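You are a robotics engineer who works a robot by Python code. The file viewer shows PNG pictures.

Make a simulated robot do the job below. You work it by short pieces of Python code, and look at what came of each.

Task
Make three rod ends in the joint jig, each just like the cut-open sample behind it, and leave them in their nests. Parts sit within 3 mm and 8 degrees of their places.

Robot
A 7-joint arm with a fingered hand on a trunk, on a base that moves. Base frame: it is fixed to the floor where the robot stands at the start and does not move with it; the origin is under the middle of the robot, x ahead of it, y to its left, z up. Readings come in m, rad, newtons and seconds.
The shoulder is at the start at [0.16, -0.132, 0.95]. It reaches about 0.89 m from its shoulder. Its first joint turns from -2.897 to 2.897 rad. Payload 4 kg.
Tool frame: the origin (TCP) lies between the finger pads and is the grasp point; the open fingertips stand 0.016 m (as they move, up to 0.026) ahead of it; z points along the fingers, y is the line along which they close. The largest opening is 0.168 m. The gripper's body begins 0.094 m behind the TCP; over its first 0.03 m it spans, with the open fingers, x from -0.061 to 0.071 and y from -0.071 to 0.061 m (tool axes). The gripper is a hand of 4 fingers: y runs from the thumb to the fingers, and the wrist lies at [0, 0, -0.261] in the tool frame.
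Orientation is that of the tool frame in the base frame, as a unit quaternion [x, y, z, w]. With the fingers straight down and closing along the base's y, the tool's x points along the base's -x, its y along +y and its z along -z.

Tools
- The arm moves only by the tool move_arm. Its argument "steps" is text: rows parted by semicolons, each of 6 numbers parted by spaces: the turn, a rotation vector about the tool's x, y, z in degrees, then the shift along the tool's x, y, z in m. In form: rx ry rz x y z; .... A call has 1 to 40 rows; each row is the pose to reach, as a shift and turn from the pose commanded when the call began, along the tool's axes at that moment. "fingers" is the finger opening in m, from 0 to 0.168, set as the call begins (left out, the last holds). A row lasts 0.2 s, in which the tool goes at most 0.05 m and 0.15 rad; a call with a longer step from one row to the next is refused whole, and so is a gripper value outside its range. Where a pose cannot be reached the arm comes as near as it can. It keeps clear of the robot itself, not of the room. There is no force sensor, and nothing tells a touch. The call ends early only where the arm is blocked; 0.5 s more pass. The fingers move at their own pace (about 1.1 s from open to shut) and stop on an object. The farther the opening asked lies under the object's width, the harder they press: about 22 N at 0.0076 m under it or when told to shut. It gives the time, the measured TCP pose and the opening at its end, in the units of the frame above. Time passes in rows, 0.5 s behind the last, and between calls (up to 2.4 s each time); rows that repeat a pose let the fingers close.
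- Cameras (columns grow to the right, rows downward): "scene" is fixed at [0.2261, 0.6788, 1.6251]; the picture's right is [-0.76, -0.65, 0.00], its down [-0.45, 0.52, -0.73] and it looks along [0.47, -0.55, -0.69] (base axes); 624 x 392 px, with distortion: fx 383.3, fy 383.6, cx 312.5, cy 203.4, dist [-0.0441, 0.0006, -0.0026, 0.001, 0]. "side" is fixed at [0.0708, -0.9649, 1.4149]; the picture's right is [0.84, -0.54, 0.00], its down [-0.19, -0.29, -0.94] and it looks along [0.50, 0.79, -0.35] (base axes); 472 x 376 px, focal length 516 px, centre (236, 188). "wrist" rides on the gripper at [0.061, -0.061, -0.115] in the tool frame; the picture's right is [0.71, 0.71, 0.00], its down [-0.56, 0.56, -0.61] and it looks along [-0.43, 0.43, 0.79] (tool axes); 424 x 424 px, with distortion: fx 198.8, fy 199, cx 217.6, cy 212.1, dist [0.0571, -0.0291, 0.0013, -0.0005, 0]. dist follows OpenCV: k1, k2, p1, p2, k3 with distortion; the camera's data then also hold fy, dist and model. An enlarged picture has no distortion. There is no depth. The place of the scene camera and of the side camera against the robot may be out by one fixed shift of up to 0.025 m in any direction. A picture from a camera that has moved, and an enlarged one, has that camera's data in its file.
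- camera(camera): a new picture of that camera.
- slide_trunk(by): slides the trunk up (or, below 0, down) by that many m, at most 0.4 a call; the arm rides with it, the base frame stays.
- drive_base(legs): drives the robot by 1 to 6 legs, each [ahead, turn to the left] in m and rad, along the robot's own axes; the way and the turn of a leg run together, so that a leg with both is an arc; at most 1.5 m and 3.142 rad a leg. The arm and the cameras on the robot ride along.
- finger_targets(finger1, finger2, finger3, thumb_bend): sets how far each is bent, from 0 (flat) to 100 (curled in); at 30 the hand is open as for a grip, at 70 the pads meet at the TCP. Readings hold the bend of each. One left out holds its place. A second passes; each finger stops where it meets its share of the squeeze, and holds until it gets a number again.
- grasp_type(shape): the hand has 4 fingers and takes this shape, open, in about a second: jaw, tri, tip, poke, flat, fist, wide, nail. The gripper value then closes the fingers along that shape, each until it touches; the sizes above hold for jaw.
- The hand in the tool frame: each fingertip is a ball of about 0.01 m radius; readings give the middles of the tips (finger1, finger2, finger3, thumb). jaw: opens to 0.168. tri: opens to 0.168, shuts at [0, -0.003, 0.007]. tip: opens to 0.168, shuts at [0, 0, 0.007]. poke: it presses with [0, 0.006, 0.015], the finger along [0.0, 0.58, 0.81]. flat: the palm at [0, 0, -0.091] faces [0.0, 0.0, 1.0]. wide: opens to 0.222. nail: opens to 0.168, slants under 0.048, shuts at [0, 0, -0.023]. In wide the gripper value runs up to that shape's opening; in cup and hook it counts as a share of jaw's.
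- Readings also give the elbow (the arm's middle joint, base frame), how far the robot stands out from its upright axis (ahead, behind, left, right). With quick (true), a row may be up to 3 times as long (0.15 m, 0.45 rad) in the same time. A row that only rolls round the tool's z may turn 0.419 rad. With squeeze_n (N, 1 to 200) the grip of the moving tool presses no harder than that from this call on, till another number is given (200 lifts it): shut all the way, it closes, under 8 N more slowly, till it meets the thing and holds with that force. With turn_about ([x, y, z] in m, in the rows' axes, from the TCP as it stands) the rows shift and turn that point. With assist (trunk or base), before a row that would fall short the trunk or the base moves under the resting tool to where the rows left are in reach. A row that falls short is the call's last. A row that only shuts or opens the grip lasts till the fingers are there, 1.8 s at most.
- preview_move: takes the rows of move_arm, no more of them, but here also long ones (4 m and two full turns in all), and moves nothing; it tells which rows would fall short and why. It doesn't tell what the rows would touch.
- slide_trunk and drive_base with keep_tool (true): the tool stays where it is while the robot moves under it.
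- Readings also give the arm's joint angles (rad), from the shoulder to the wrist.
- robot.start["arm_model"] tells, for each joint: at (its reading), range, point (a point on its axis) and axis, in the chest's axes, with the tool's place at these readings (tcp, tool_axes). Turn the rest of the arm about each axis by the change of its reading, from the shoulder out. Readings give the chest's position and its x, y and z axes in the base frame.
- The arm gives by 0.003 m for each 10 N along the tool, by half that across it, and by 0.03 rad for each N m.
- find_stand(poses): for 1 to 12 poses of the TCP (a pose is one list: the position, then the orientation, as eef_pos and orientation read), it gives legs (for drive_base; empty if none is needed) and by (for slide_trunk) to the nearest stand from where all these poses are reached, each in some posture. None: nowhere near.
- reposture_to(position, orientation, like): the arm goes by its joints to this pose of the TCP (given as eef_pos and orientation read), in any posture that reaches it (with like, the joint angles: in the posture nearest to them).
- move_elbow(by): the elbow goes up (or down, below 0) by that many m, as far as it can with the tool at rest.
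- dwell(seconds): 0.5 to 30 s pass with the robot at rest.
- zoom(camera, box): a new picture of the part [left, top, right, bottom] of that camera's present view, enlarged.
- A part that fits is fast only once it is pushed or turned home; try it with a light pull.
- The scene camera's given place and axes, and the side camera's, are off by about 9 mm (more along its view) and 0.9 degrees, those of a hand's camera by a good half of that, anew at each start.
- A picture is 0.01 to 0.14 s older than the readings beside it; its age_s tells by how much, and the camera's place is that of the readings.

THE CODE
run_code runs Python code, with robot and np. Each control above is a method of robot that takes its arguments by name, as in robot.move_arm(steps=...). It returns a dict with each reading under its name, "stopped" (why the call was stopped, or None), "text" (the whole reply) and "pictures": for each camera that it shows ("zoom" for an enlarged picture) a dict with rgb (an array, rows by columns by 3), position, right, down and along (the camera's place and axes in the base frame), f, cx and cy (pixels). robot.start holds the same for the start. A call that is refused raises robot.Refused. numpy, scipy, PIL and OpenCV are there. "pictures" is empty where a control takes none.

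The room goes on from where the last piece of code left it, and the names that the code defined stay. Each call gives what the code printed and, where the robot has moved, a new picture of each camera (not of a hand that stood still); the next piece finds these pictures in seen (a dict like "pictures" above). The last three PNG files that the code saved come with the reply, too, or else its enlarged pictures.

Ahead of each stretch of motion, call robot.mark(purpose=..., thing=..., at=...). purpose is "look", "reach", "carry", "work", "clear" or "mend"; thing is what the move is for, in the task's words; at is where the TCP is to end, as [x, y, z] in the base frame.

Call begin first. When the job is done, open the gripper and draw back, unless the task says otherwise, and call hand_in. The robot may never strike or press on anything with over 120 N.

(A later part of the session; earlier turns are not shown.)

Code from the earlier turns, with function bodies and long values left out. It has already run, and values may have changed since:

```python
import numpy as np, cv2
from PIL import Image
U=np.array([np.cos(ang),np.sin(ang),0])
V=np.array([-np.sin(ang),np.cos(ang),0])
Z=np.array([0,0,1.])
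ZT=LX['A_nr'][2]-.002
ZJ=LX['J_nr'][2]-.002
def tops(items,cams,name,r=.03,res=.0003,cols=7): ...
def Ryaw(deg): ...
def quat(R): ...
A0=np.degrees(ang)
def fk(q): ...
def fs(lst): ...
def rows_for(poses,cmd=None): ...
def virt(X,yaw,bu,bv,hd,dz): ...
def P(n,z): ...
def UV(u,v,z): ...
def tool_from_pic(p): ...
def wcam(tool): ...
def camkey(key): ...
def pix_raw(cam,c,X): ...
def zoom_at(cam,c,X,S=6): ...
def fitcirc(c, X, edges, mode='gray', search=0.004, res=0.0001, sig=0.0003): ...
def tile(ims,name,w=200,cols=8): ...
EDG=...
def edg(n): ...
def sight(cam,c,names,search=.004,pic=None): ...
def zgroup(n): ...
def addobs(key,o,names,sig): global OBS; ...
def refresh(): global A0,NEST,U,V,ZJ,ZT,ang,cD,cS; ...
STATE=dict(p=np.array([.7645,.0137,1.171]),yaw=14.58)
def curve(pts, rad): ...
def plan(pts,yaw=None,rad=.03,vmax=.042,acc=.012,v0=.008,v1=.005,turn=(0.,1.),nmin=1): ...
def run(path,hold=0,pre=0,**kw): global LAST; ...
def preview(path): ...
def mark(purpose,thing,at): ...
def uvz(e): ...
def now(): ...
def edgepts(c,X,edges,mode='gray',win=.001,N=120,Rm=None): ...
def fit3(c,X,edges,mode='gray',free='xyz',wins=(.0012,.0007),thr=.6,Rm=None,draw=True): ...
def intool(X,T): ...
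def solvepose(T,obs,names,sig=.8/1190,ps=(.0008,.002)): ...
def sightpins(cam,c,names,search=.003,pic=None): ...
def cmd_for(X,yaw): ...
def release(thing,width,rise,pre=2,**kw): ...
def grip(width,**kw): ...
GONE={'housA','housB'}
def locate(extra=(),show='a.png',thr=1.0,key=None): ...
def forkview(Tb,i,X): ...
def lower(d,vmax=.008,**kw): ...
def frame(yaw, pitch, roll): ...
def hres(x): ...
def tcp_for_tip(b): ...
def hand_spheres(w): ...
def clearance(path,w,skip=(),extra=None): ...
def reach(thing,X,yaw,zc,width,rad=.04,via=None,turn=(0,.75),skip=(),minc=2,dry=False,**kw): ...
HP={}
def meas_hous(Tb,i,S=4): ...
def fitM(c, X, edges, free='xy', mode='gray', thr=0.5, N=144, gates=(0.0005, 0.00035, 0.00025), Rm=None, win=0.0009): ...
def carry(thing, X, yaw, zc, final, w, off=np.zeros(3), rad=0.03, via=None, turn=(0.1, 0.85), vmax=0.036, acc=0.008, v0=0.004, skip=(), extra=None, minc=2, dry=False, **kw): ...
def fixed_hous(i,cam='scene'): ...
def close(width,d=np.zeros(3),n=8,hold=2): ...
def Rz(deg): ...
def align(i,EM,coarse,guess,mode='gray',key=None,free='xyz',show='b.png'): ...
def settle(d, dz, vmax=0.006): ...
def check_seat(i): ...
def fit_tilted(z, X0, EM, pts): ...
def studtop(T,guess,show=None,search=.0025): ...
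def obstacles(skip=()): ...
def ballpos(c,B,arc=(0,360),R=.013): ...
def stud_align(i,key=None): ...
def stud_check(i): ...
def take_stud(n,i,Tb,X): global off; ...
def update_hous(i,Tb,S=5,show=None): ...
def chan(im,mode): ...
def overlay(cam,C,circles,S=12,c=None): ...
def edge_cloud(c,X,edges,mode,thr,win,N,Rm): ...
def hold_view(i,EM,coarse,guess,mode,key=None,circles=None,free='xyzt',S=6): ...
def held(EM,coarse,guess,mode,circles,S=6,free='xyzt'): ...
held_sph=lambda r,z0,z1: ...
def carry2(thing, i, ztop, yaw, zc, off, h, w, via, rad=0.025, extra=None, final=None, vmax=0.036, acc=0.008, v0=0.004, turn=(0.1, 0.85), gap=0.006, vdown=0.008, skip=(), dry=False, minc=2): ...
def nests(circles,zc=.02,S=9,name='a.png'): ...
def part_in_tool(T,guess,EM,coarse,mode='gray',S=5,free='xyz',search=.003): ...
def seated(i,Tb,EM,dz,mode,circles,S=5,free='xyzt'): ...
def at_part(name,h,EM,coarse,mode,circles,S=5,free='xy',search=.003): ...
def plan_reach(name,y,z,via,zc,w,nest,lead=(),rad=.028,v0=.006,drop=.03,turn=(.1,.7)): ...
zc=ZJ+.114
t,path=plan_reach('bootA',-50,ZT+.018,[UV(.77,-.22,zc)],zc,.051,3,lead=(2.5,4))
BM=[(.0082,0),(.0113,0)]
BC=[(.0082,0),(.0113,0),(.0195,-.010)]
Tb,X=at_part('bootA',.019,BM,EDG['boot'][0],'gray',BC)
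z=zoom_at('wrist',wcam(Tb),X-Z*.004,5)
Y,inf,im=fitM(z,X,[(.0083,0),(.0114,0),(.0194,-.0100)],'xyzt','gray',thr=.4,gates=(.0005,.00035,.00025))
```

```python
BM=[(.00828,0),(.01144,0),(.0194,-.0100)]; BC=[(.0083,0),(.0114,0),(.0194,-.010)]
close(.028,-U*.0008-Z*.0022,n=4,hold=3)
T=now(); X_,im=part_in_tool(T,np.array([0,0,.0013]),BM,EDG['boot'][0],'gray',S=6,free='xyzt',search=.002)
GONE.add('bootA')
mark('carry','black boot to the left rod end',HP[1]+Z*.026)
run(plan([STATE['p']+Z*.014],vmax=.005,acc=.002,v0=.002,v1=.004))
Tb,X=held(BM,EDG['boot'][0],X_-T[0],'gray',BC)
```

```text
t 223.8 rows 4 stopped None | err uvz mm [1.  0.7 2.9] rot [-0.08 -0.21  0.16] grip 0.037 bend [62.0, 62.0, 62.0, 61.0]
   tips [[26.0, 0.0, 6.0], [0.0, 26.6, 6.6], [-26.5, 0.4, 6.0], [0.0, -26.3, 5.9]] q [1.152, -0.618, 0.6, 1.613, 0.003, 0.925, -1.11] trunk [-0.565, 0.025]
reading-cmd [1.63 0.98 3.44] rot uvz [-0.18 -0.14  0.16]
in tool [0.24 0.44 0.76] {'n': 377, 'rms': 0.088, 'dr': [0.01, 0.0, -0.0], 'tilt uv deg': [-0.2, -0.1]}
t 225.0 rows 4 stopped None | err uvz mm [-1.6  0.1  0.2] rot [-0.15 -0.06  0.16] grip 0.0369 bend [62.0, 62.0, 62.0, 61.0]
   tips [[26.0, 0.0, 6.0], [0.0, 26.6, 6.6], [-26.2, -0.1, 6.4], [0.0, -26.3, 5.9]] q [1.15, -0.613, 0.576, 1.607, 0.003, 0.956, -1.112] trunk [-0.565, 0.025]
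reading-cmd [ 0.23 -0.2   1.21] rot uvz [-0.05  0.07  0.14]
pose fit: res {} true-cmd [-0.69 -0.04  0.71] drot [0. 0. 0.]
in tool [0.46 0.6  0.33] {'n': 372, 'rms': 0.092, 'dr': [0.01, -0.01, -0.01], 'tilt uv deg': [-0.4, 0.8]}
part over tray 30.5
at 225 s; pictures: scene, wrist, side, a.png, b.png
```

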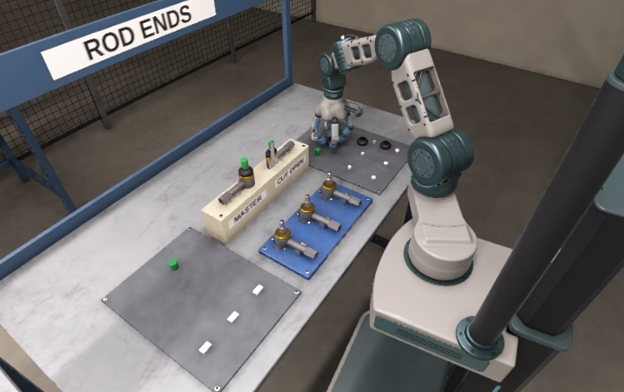

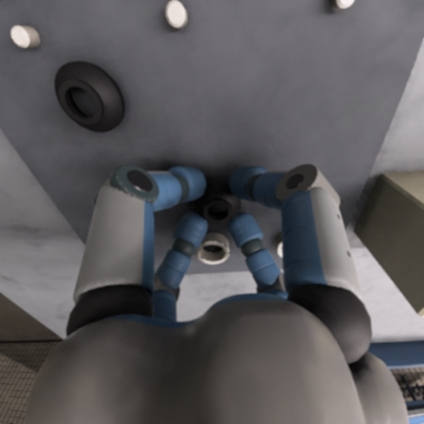

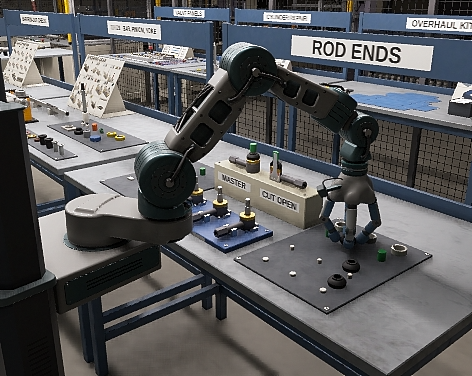

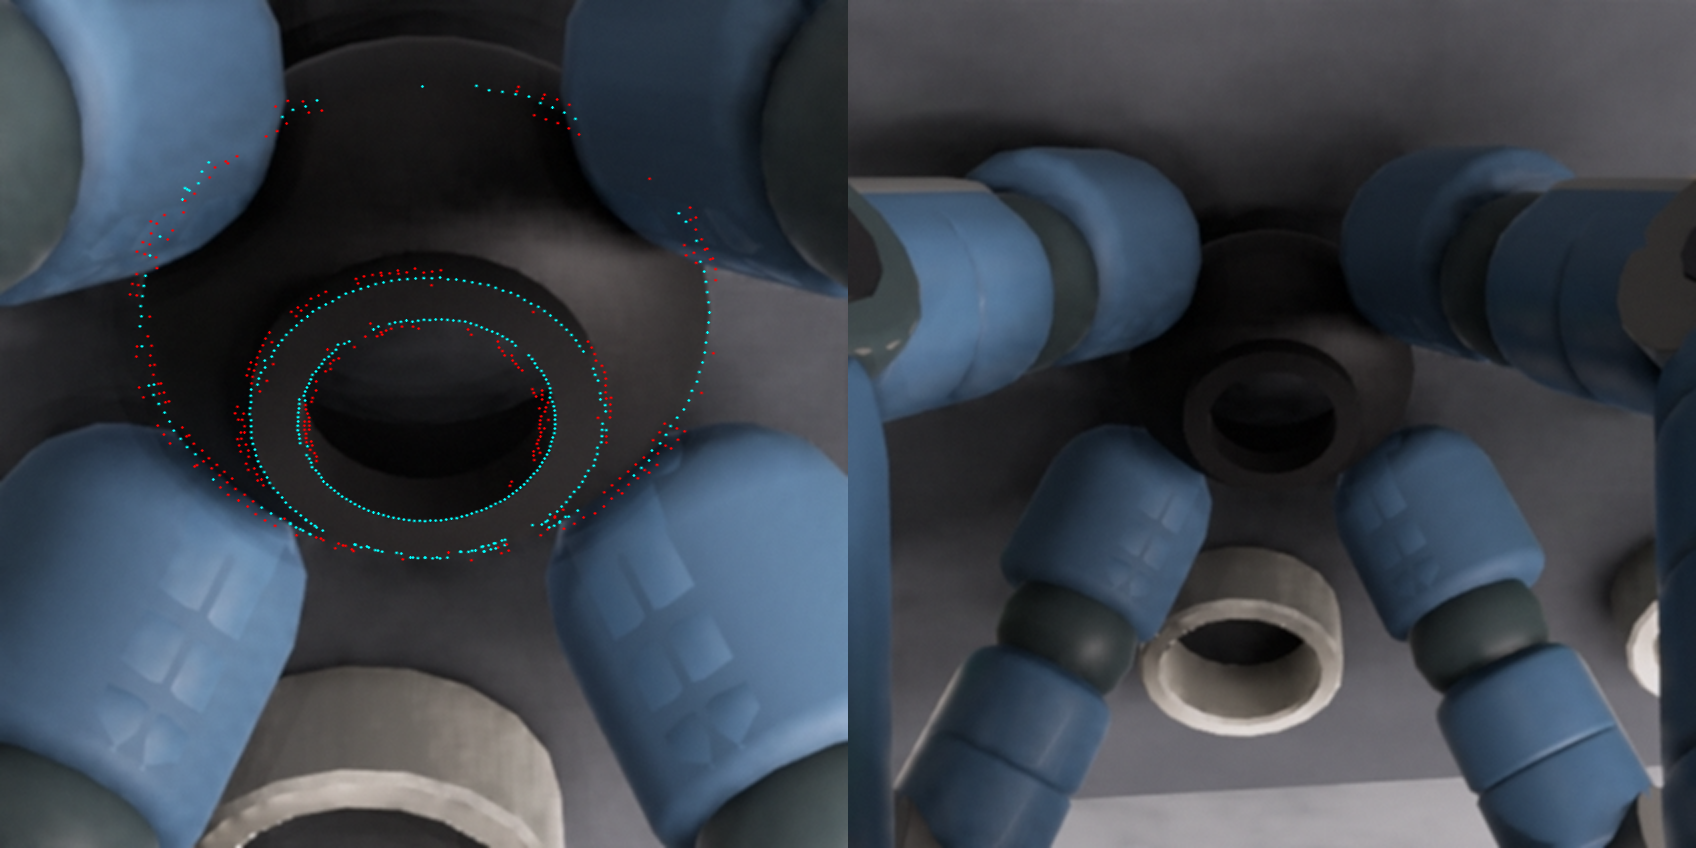

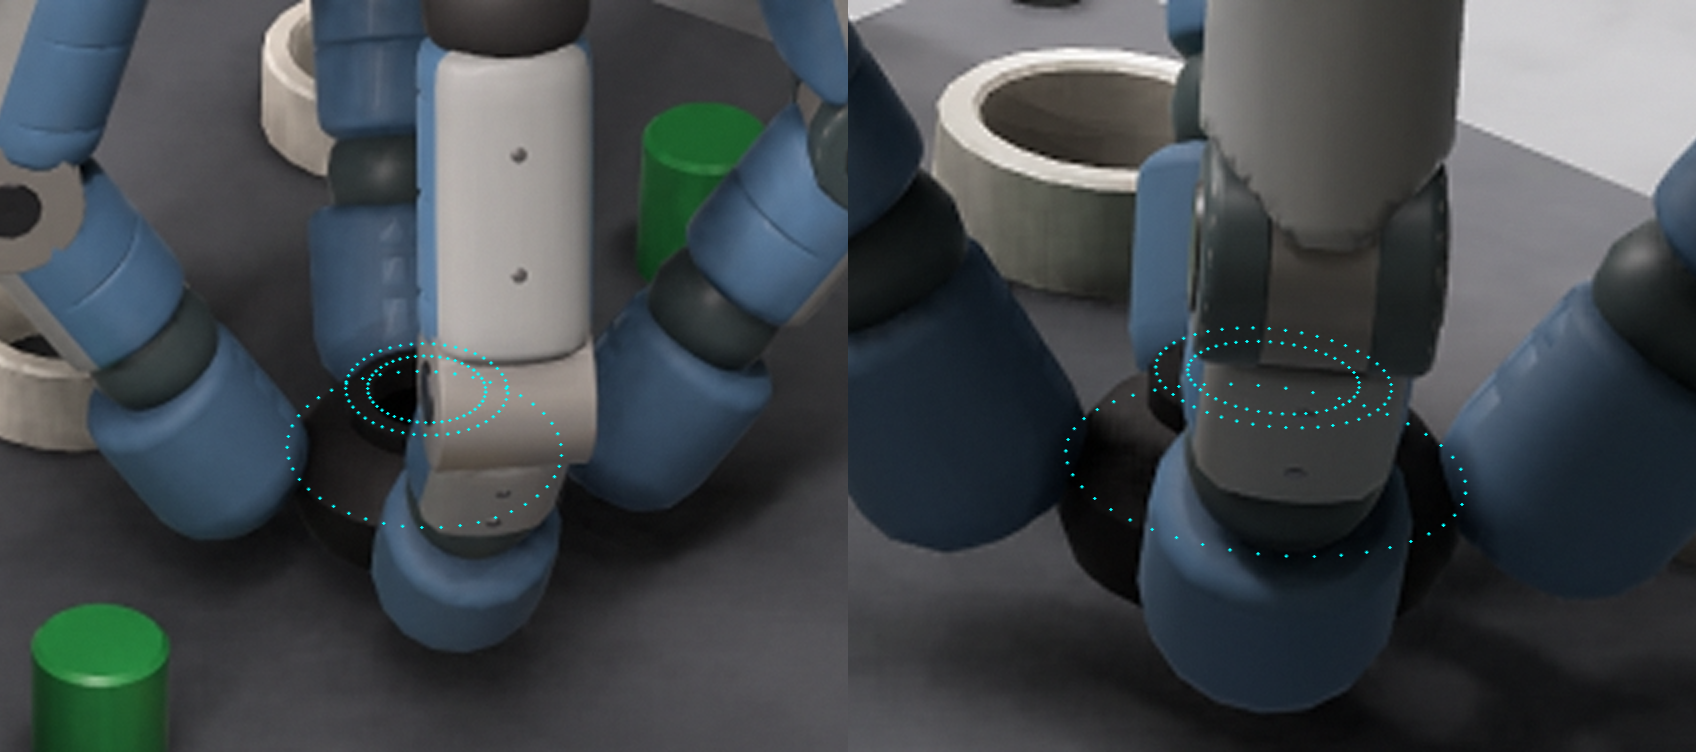

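```python
off=Rz(5)@(X-Tb[0]); zc=ZJ+.119
carry2('black boot to the left rod end',1,.064,A0-45,zc,off,.019,.036,[UV(.765,-.20,zc),UV(.755,.07,zc)],rad=.04,extra=held_sph(.0165,.010,.016),final=HP[1]+Z*.027,vmax=.034,acc=.006,gap=.005,turn=(.25,.7))
Tb,X=hold_view(1,BM,EDG['boot'][0],off,'gray',circles=BC)
```

```text
clearance [('nest1top', 6.4), ('studB_holder', 21.1), ('nest2top', 22.0)] 21 3 every row is in reach
t 230.3 rows 24 stopped None | err uvz mm [-1.2  0.7 -0.9] rot [-0.03  0.25 -0.09] grip 0.0375 bend [62.0, 62.0, 62.0, 61.0]
   tips [[26.0, 0.0, 6.0], [0.0, 26.0, 6.4], [-26.4, 0.0, 5.9], [0.0, -26.3, 5.9]] q [0.517, -1.147, -0.079, 2.236, -0.005, 0.988, -0.021] trunk [-0.565, 0.025]
reading-cmd [-1.51  0.19 -1.22] rot uvz [-0.03  0.24  0.  ]
pose fit: res {'A_fl': 0.2, 'A_nr': 0.2, 'J_nl': 0.2, 'p1a': 0.4, 'p1b': 1.2, 'p2a': 0.8, 'p3a': 0.4} true-cmd [-1.71  0.31 -0.86] drot [ 0.07 -0.05 -0.15]
in tool [0.79 0.4  0.38] {'n': 394, 'rms': 0.078, 'dr': [0.02, 0.02, -0.04], 'tilt uv deg': [0.8, -0.1]}
housing now vs known [ 0.28 -0.26  0.  ] {'n': 157, 'rms': 0.123, 'dr': [0.03, 0.03, -0.12, -0.02]}
part vs known housing [-0.33 -0.44 62.89]
at 230 s; pictures: scene, wrist, side, a.png, b.png
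```

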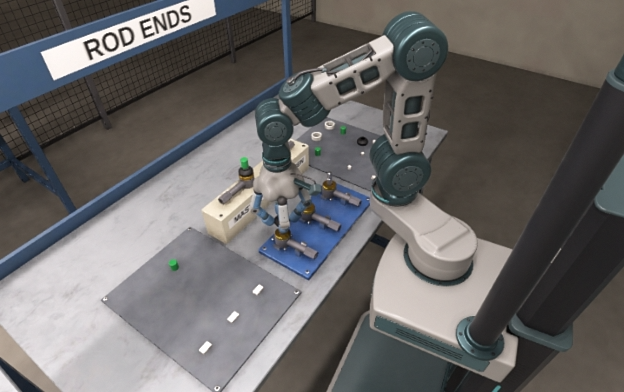

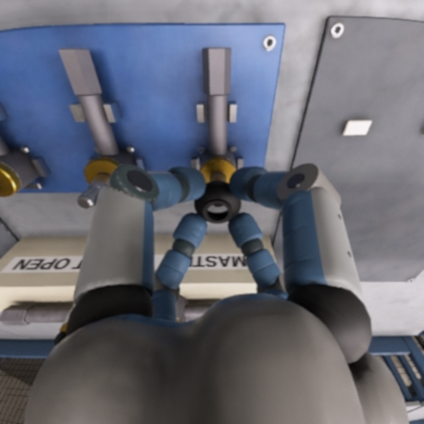

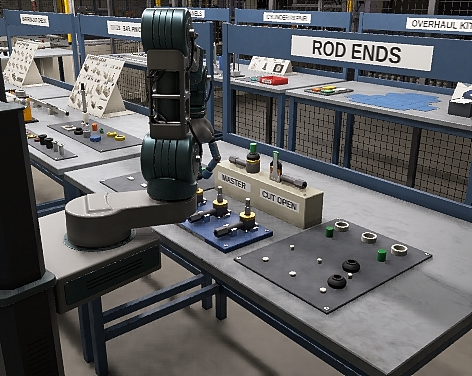

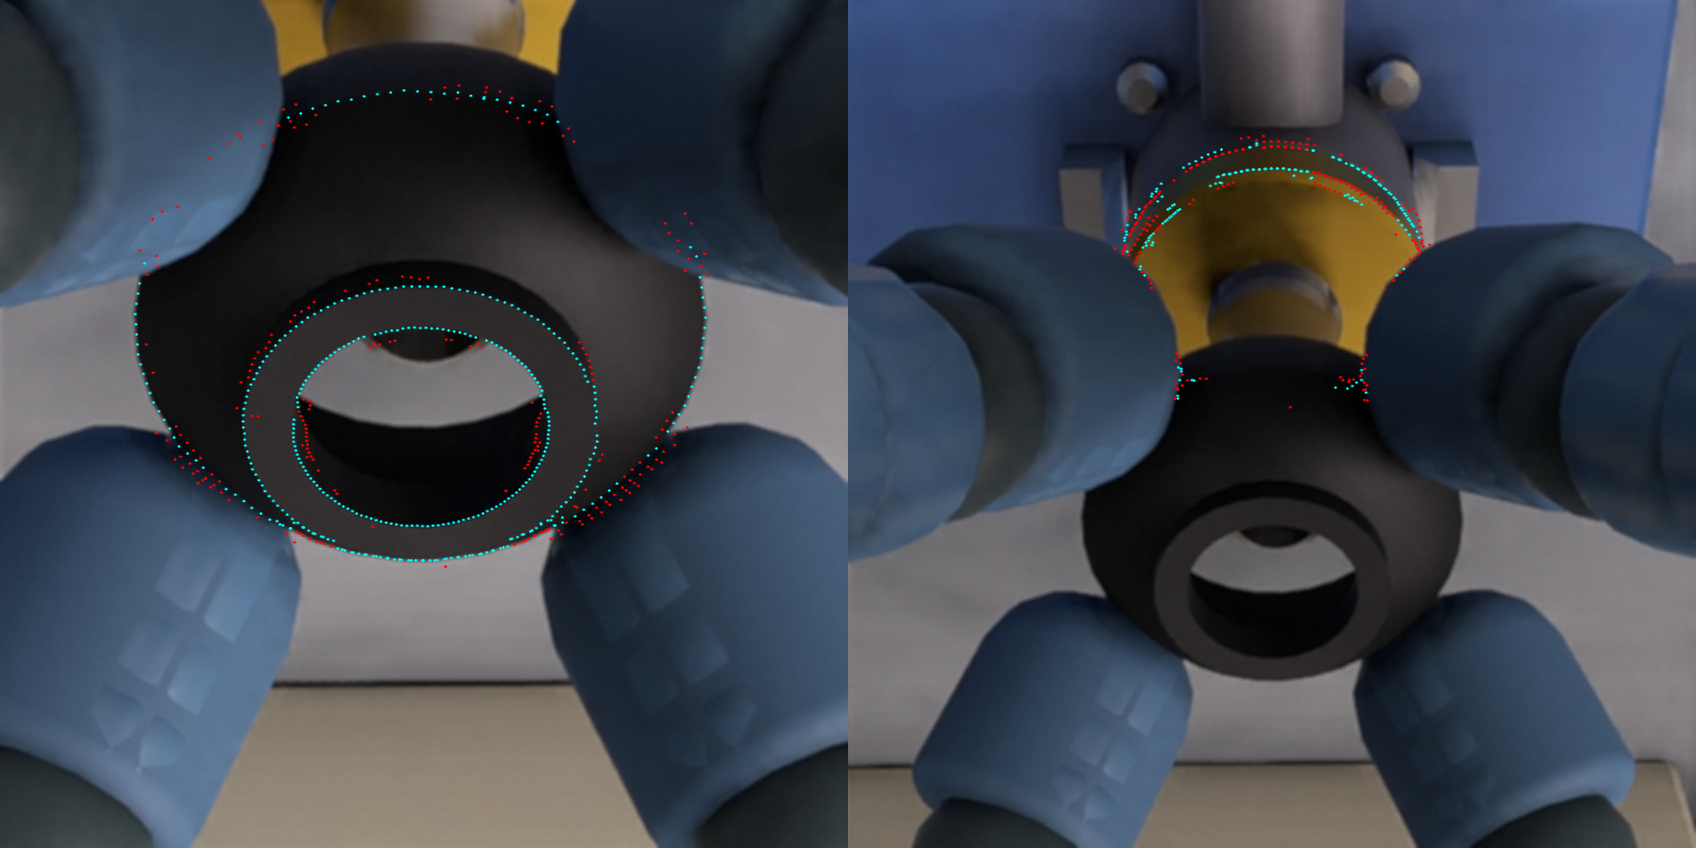

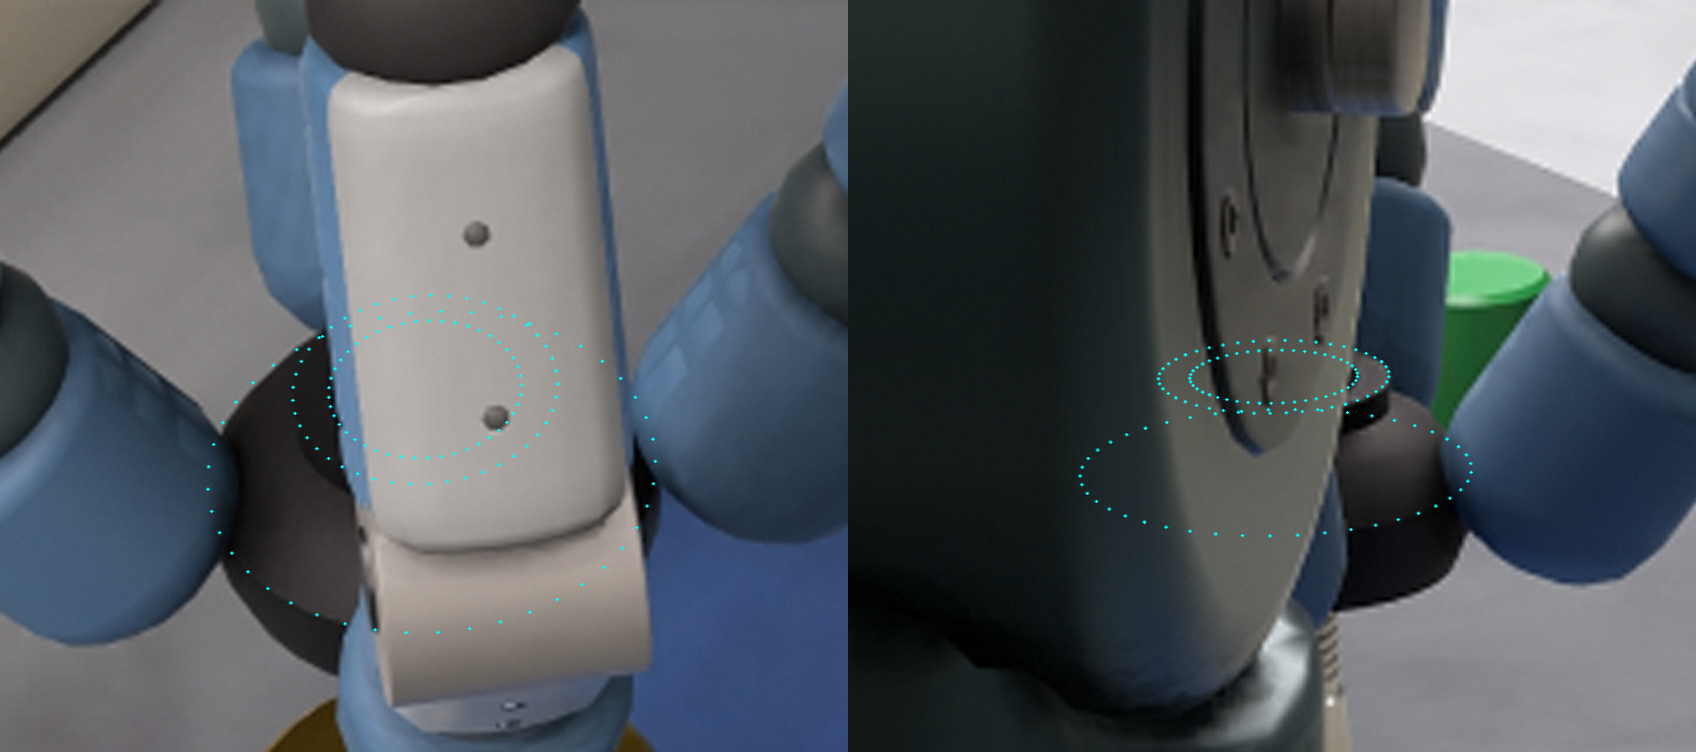

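```python
off=X-Tb[0]
p0=STATE['p'].copy(); h=-U*.0001+V*.0002
run([(p0+h-Z*d*1e-3,STATE['yaw']) for d in(3,8.5,15,21.5,27.5,32.5,36,37.8)])
Tb,X=hold_view(1,BM,EDG['boot'][0],off,'gray',circles=BC)
```

```text
t 232.1 rows 8 stopped None | err uvz mm [-1.2  1.   1.5] rot [ 0.04  0.11 -0.09] grip 0.0363 bend [62.0, 62.0, 62.0, 62.0]
   tips [[26.0, 0.0, 6.0], [0.0, 26.0, 6.4], [-26.0, -0.1, 6.9], [0.0, -26.3, 5.9]] q [0.511, -1.143, -0.003, 2.299, -0.003, 0.848, -0.021] trunk [-0.565, 0.025]
reading-cmd [-1.54  0.72 -0.51] rot uvz [ 0.05  0.1  -0.13]
pose fit: res {'A_nr': 0.2, 'J_nl': 0.2, 'p1a': 0.3, 'p2a': 0.3} true-cmd [-0.81  0.96  0.66] drot [ 0.01 -0.    0.01]
in tool [0.43 0.47 0.55] {'n': 380, 'rms': 0.081, 'dr': [0.0, 0.01, -0.03], 'tilt uv deg': [-0.5, -0.1]}
housing now vs known [0.17 0.27 0.  ] {'n': 110, 'rms': 0.125, 'dr': [-0.05, -0.01, -0.07, 0.04]}
part vs known housing [ 0.11  0.48 26.78]
at 232 s; pictures: scene, wrist, side, a.png, b.png
```

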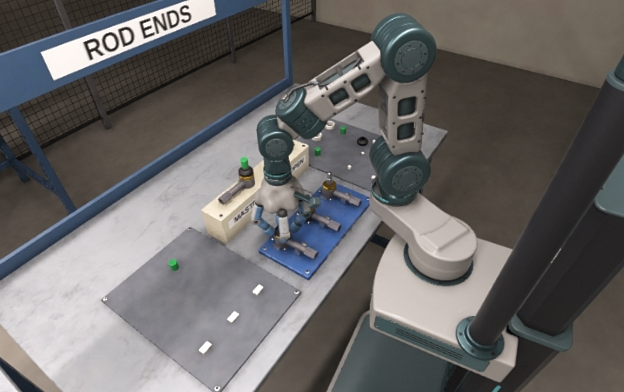

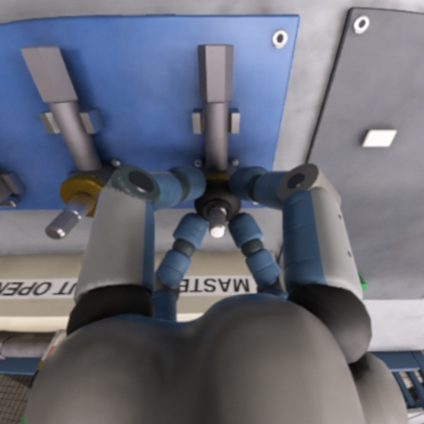

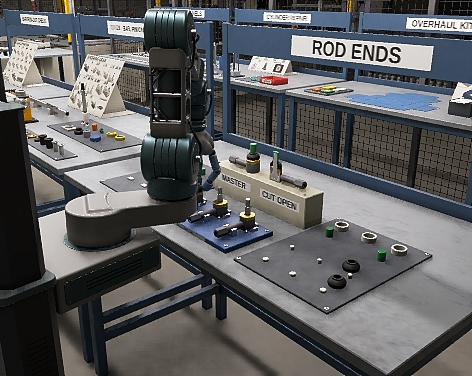

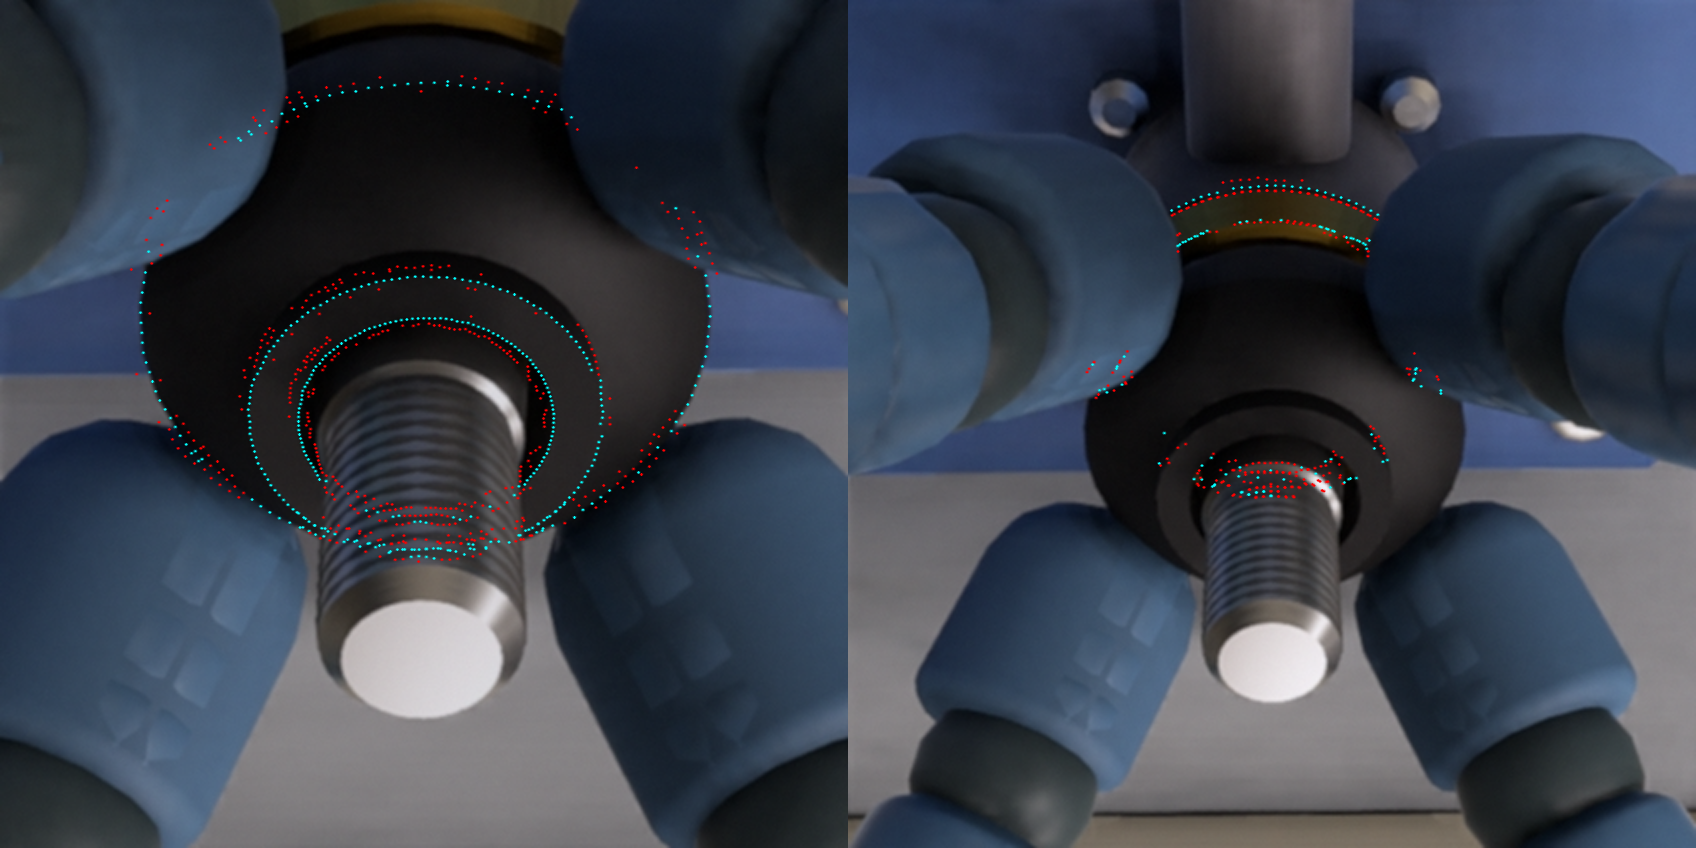

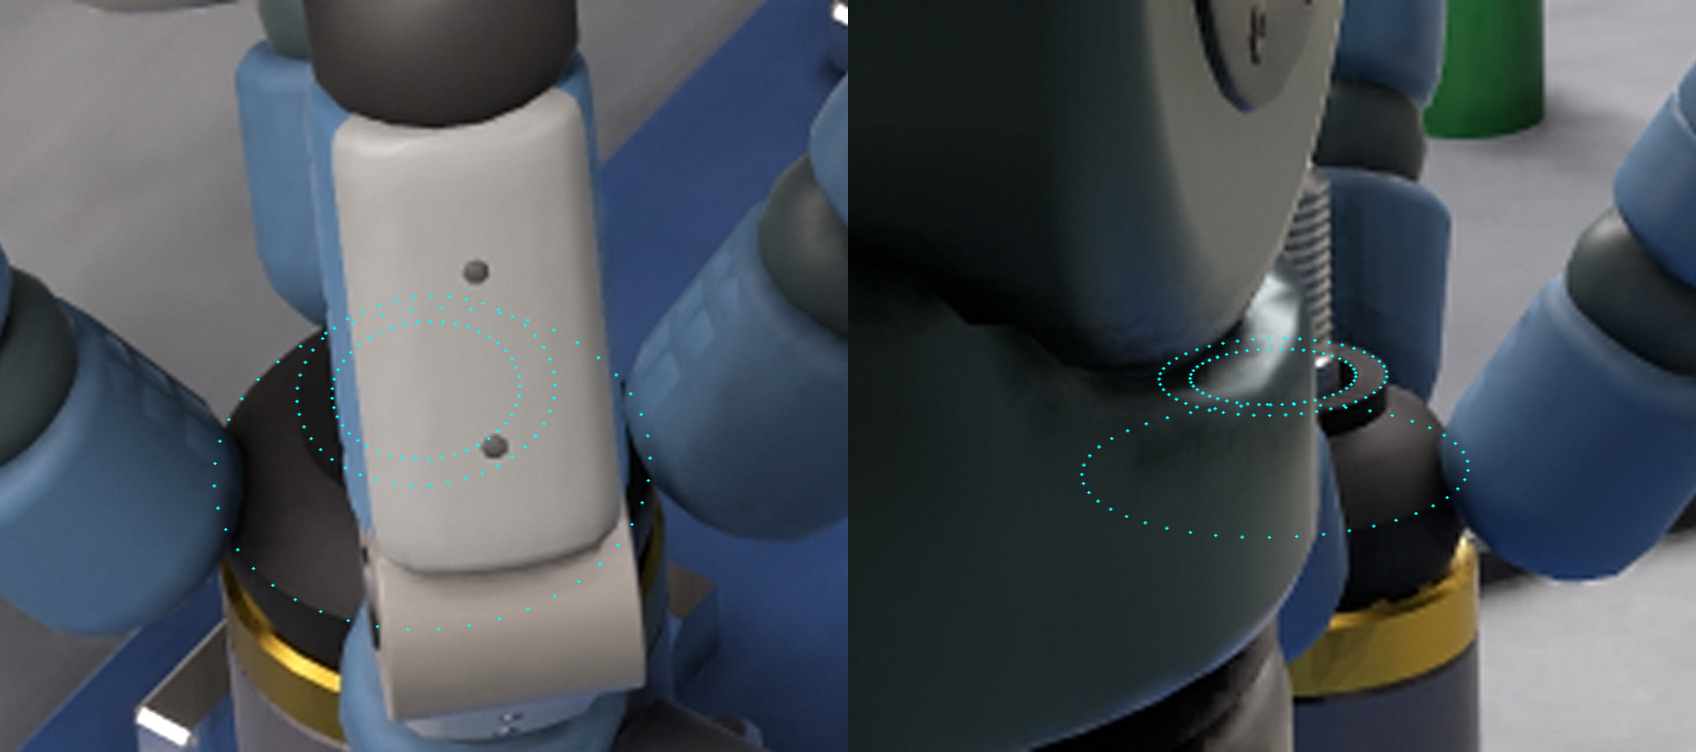

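```python
release('black boot on the left rod end',.050,.022,pre=2)
Tb=locate(show=None); X=seated(1,Tb,BM,.027,'gray',BC)
S1,im=studtop(Tb,HP[1]+Z*.05-Tb[0],'c.png'); print('stud top vs housing',uvz(S1-HP[1]))
for y in(-56,-48,-45,-40):
    t=cmd_for(P('capA',ZT+.021),A0+y); print(y,clearance([(t+Z*.09,A0+y),(t,A0+y)],.034,['capA']))
```

```text
t 234.0 rows 4 stopped None | err uvz mm [-1.6  0.2 -0.3] rot [ 0.07  0.22 -0.09] grip 0.0506 bend [58.0, 58.0, 58.0, 58.0]
   tips [[34.8, 0.7, 6.6], [-0.2, 35.9, 6.4], [-35.3, 0.4, 5.5], [-0.6, -34.1, 6.0]] q [0.51, -1.14, -0.056, 2.267, -0.005, 0.93, -0.021] trunk [-0.565, 0.025]
reading-cmd [-0.86  1.43 -0.22] rot uvz [ 0.09  0.1  -0.12]
pose fit: res {'A_fl': 0.2, 'A_nr': 0.1, 'J_nl': 0.6, 'p1a': 0.3, 'p2a': 0.9, 'p3a': 0.2} true-cmd [-1.4   0.33  0.21] drot [ 0.04  0.01 -0.03]
part vs housing [-0.11  0.17 26.64] {'n': 375, 'rms': 0.076, 'dr': [-0.0, 0.05, -0.03], 'tilt uv deg': [0.0, -0.1]}
stud top in tool [0.2  0.67 2.22] {'n': 81, 'rms': 0.099, 'dr': [0.07]}
stud top vs housing [-0.7   0.06 50.  ]
-56 [('block', 63.9), ('samples', 75.8), ('sampletops', 167.9)]
-48 [('block', 68.9), ('samples', 77.1), ('sampletops', 169.1)]
-45 [('block', 69.3), ('samples', 77.5), ('sampletops', 169.6)]
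-40 [('block', 65.6), ('samples', 76.5), ('sampletops', 168.7)]
at 234 s; pictures: scene, wrist, side, a.png, b.png, c.png
```

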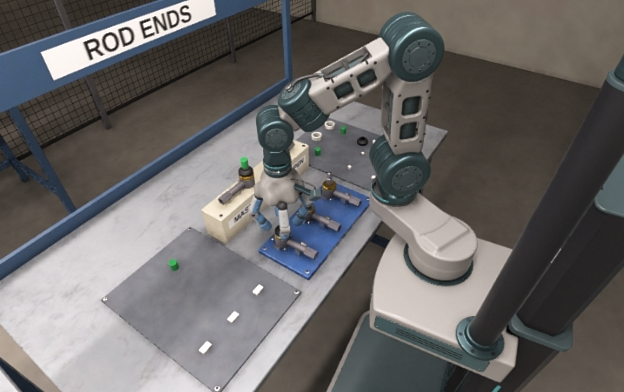

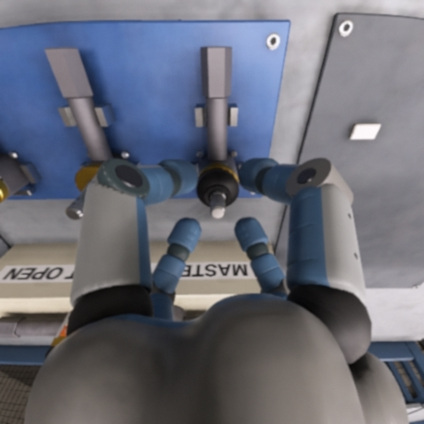

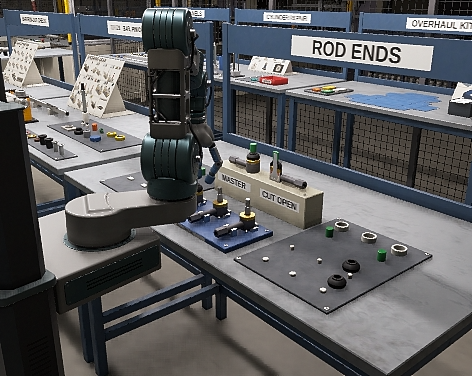

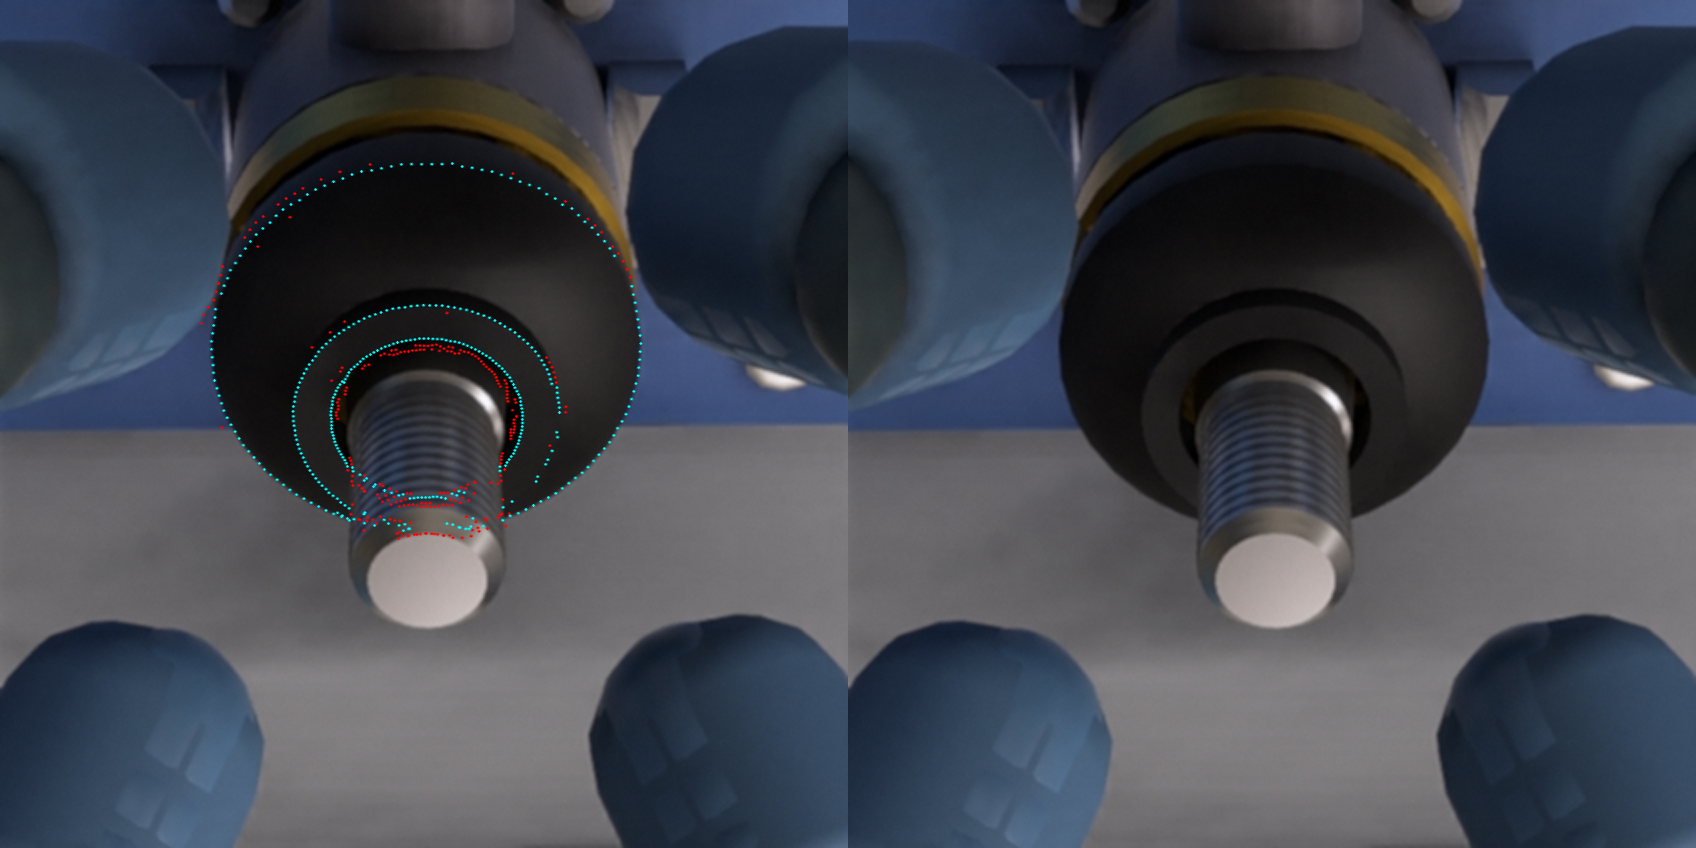

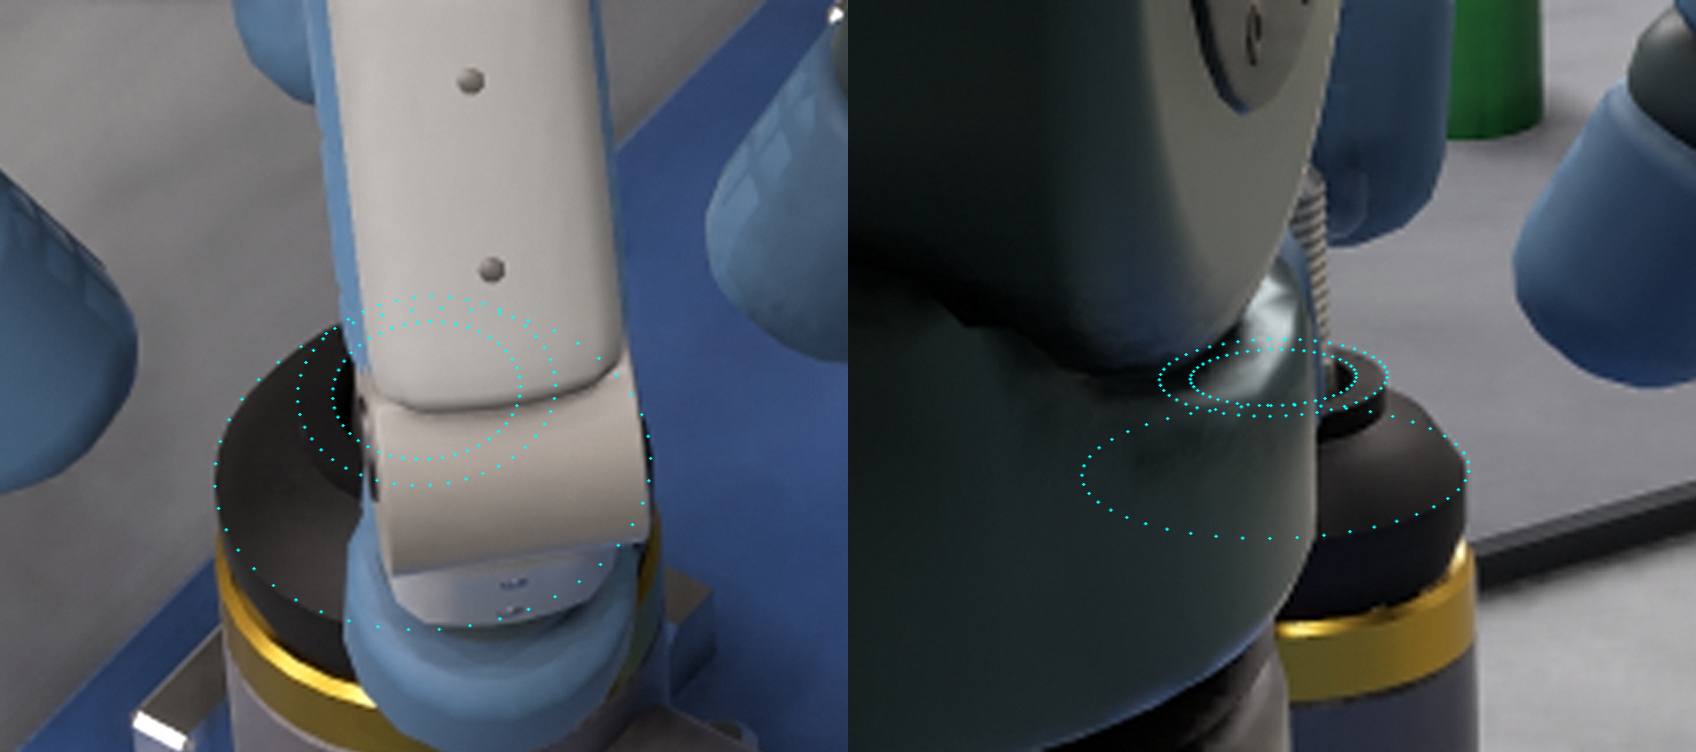

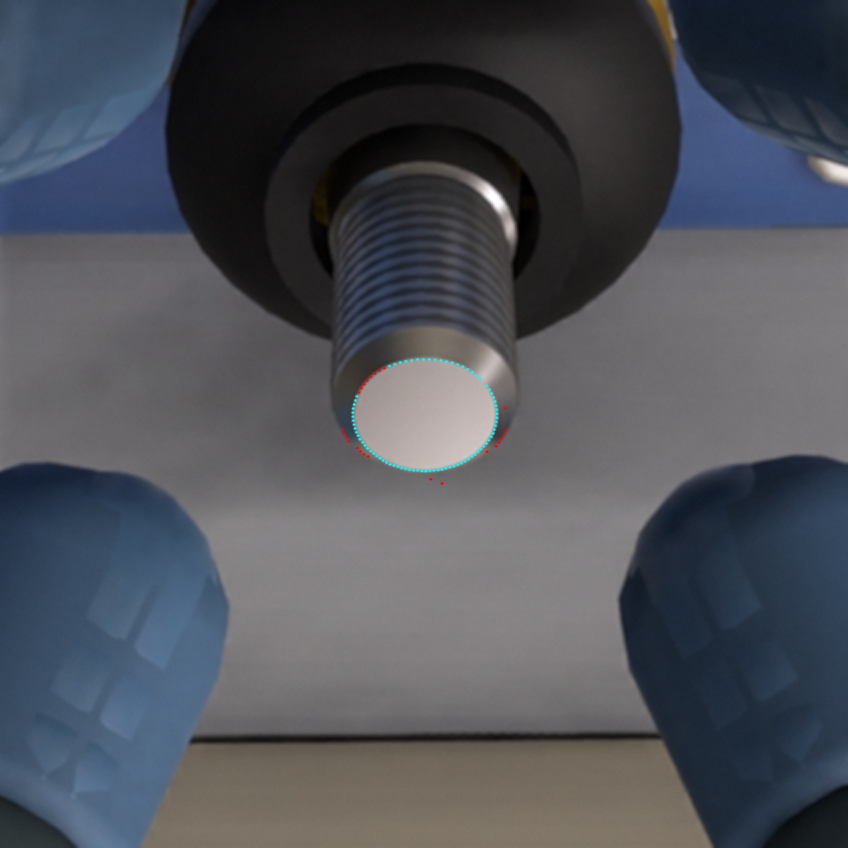

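```python
zc=ZJ+.114
t,path=plan_reach('capA',-45,ZT+.0205,[UV(.79,.285,zc)],zc,.035,1,v0=.012)
mark('reach','green cap',t); run(path,fingers=.035)
KM=[(.0085,0),(.0095,-.001)]; KC=[(.0085,0),(.0095,-.001),(.0095,-.0225)]
Tb,X=at_part('capA',.0225,KM,EDG['cap'][0],'green',KC,S=6)
def stud_fixed(i):
    out=[]
    for cam in('scene','side'):
        z=zoom_at(cam,camkey(cam),HP[i]+Z*.05,24)
        try:
            Y,inf,im=fitM(z,HP[i]+Z*.05,[(.0045,0)],'xy',gates=(.0008,.0005,.0004),N=90); print(i,cam,uvz(Y-HP[i]),inf); out.append((z['position'],(Y-z['position'])/np.linalg.norm(Y-z['position']),im))
        except Exception as ex: print(i,cam,'failed')
    if len(out)==2:
        A=sum(np.eye(3)-np.outer(d,d) for _,d,_ in out); b=sum((np.eye(3)-np.outer(d,d))@p for p,d,_ in out); Y=np.linalg.solve(A,b); print('   both',uvz(Y-HP[i]))
    return [o[2][176:576,250:650] for o in out]
Image.fromarray(np.vstack([np.hstack(r) for r in zip(*[stud_fixed(i) for i in(1,2,3)])])).save('c.png')
```

```text
every row is in reach 13 [('shank1', 37.5), ('block', 46.1), ('samples', 49.1)]
[('nest1top', 6.3), ('nest1', 7.1), ('shank1', 39.9)]
t 237.1 rows 13 stopped None | err uvz mm [-3.2  1.2 -1.4] rot [ 0.04  0.11 -0.09] grip 0.0352 bend [62.0, 62.0, 62.0, 61.0]
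   tips [[26.7, -0.1, 5.8], [-0.1, 26.6, 6.9], [-26.3, 0.3, 7.4], [0.6, -27.0, 7.6]] q [0.084, -0.693, 0.815, 1.229, -0.005, 1.1, -0.044] trunk [-0.565, 0.025]
reading-cmd [-1.66 -0.12 -1.01] rot uvz [ 0.03  0.22 -0.11]
pose fit: res {'A_fl': 0.1} true-cmd [-1.86  0.07 -1.12] drot [ 0.   -0.   -0.04]
in tool [0.94 1.27 3.42] {'n': 332, 'rms': 0.126, 'dr': [-0.05, -0.03]}
part vs known [0.28 0.74 0.  ] | part - TCP uvz [0.94 1.27 3.42] TCP over tray 19.1
1 scene [-0.7   0.22 50.  ] {'n': 88, 'rms': 0.053, 'dr': [0.02]}
1 side [-0.66 -0.61 50.  ] {'n': 87, 'rms': 0.18, 'dr': [0.04]}
   both [-0.39 -0.08 49.71]
2 scene [-0.67  0.45 50.  ] {'n': 88, 'rms': 0.04, 'dr': [0.01]}
2 side [-0.82 -0.47 50.  ] {'n': 73, 'rms': 0.164, 'dr': [0.02]}
   both [-0.41  0.12 49.69]
3 scene failed
3 side [ 0.17 -0.74 50.  ] {'n': 80, 'rms': 0.143, 'dr': [0.08]}
at 237 s; pictures: scene, wrist, side, a.png, b.png, c.png
```

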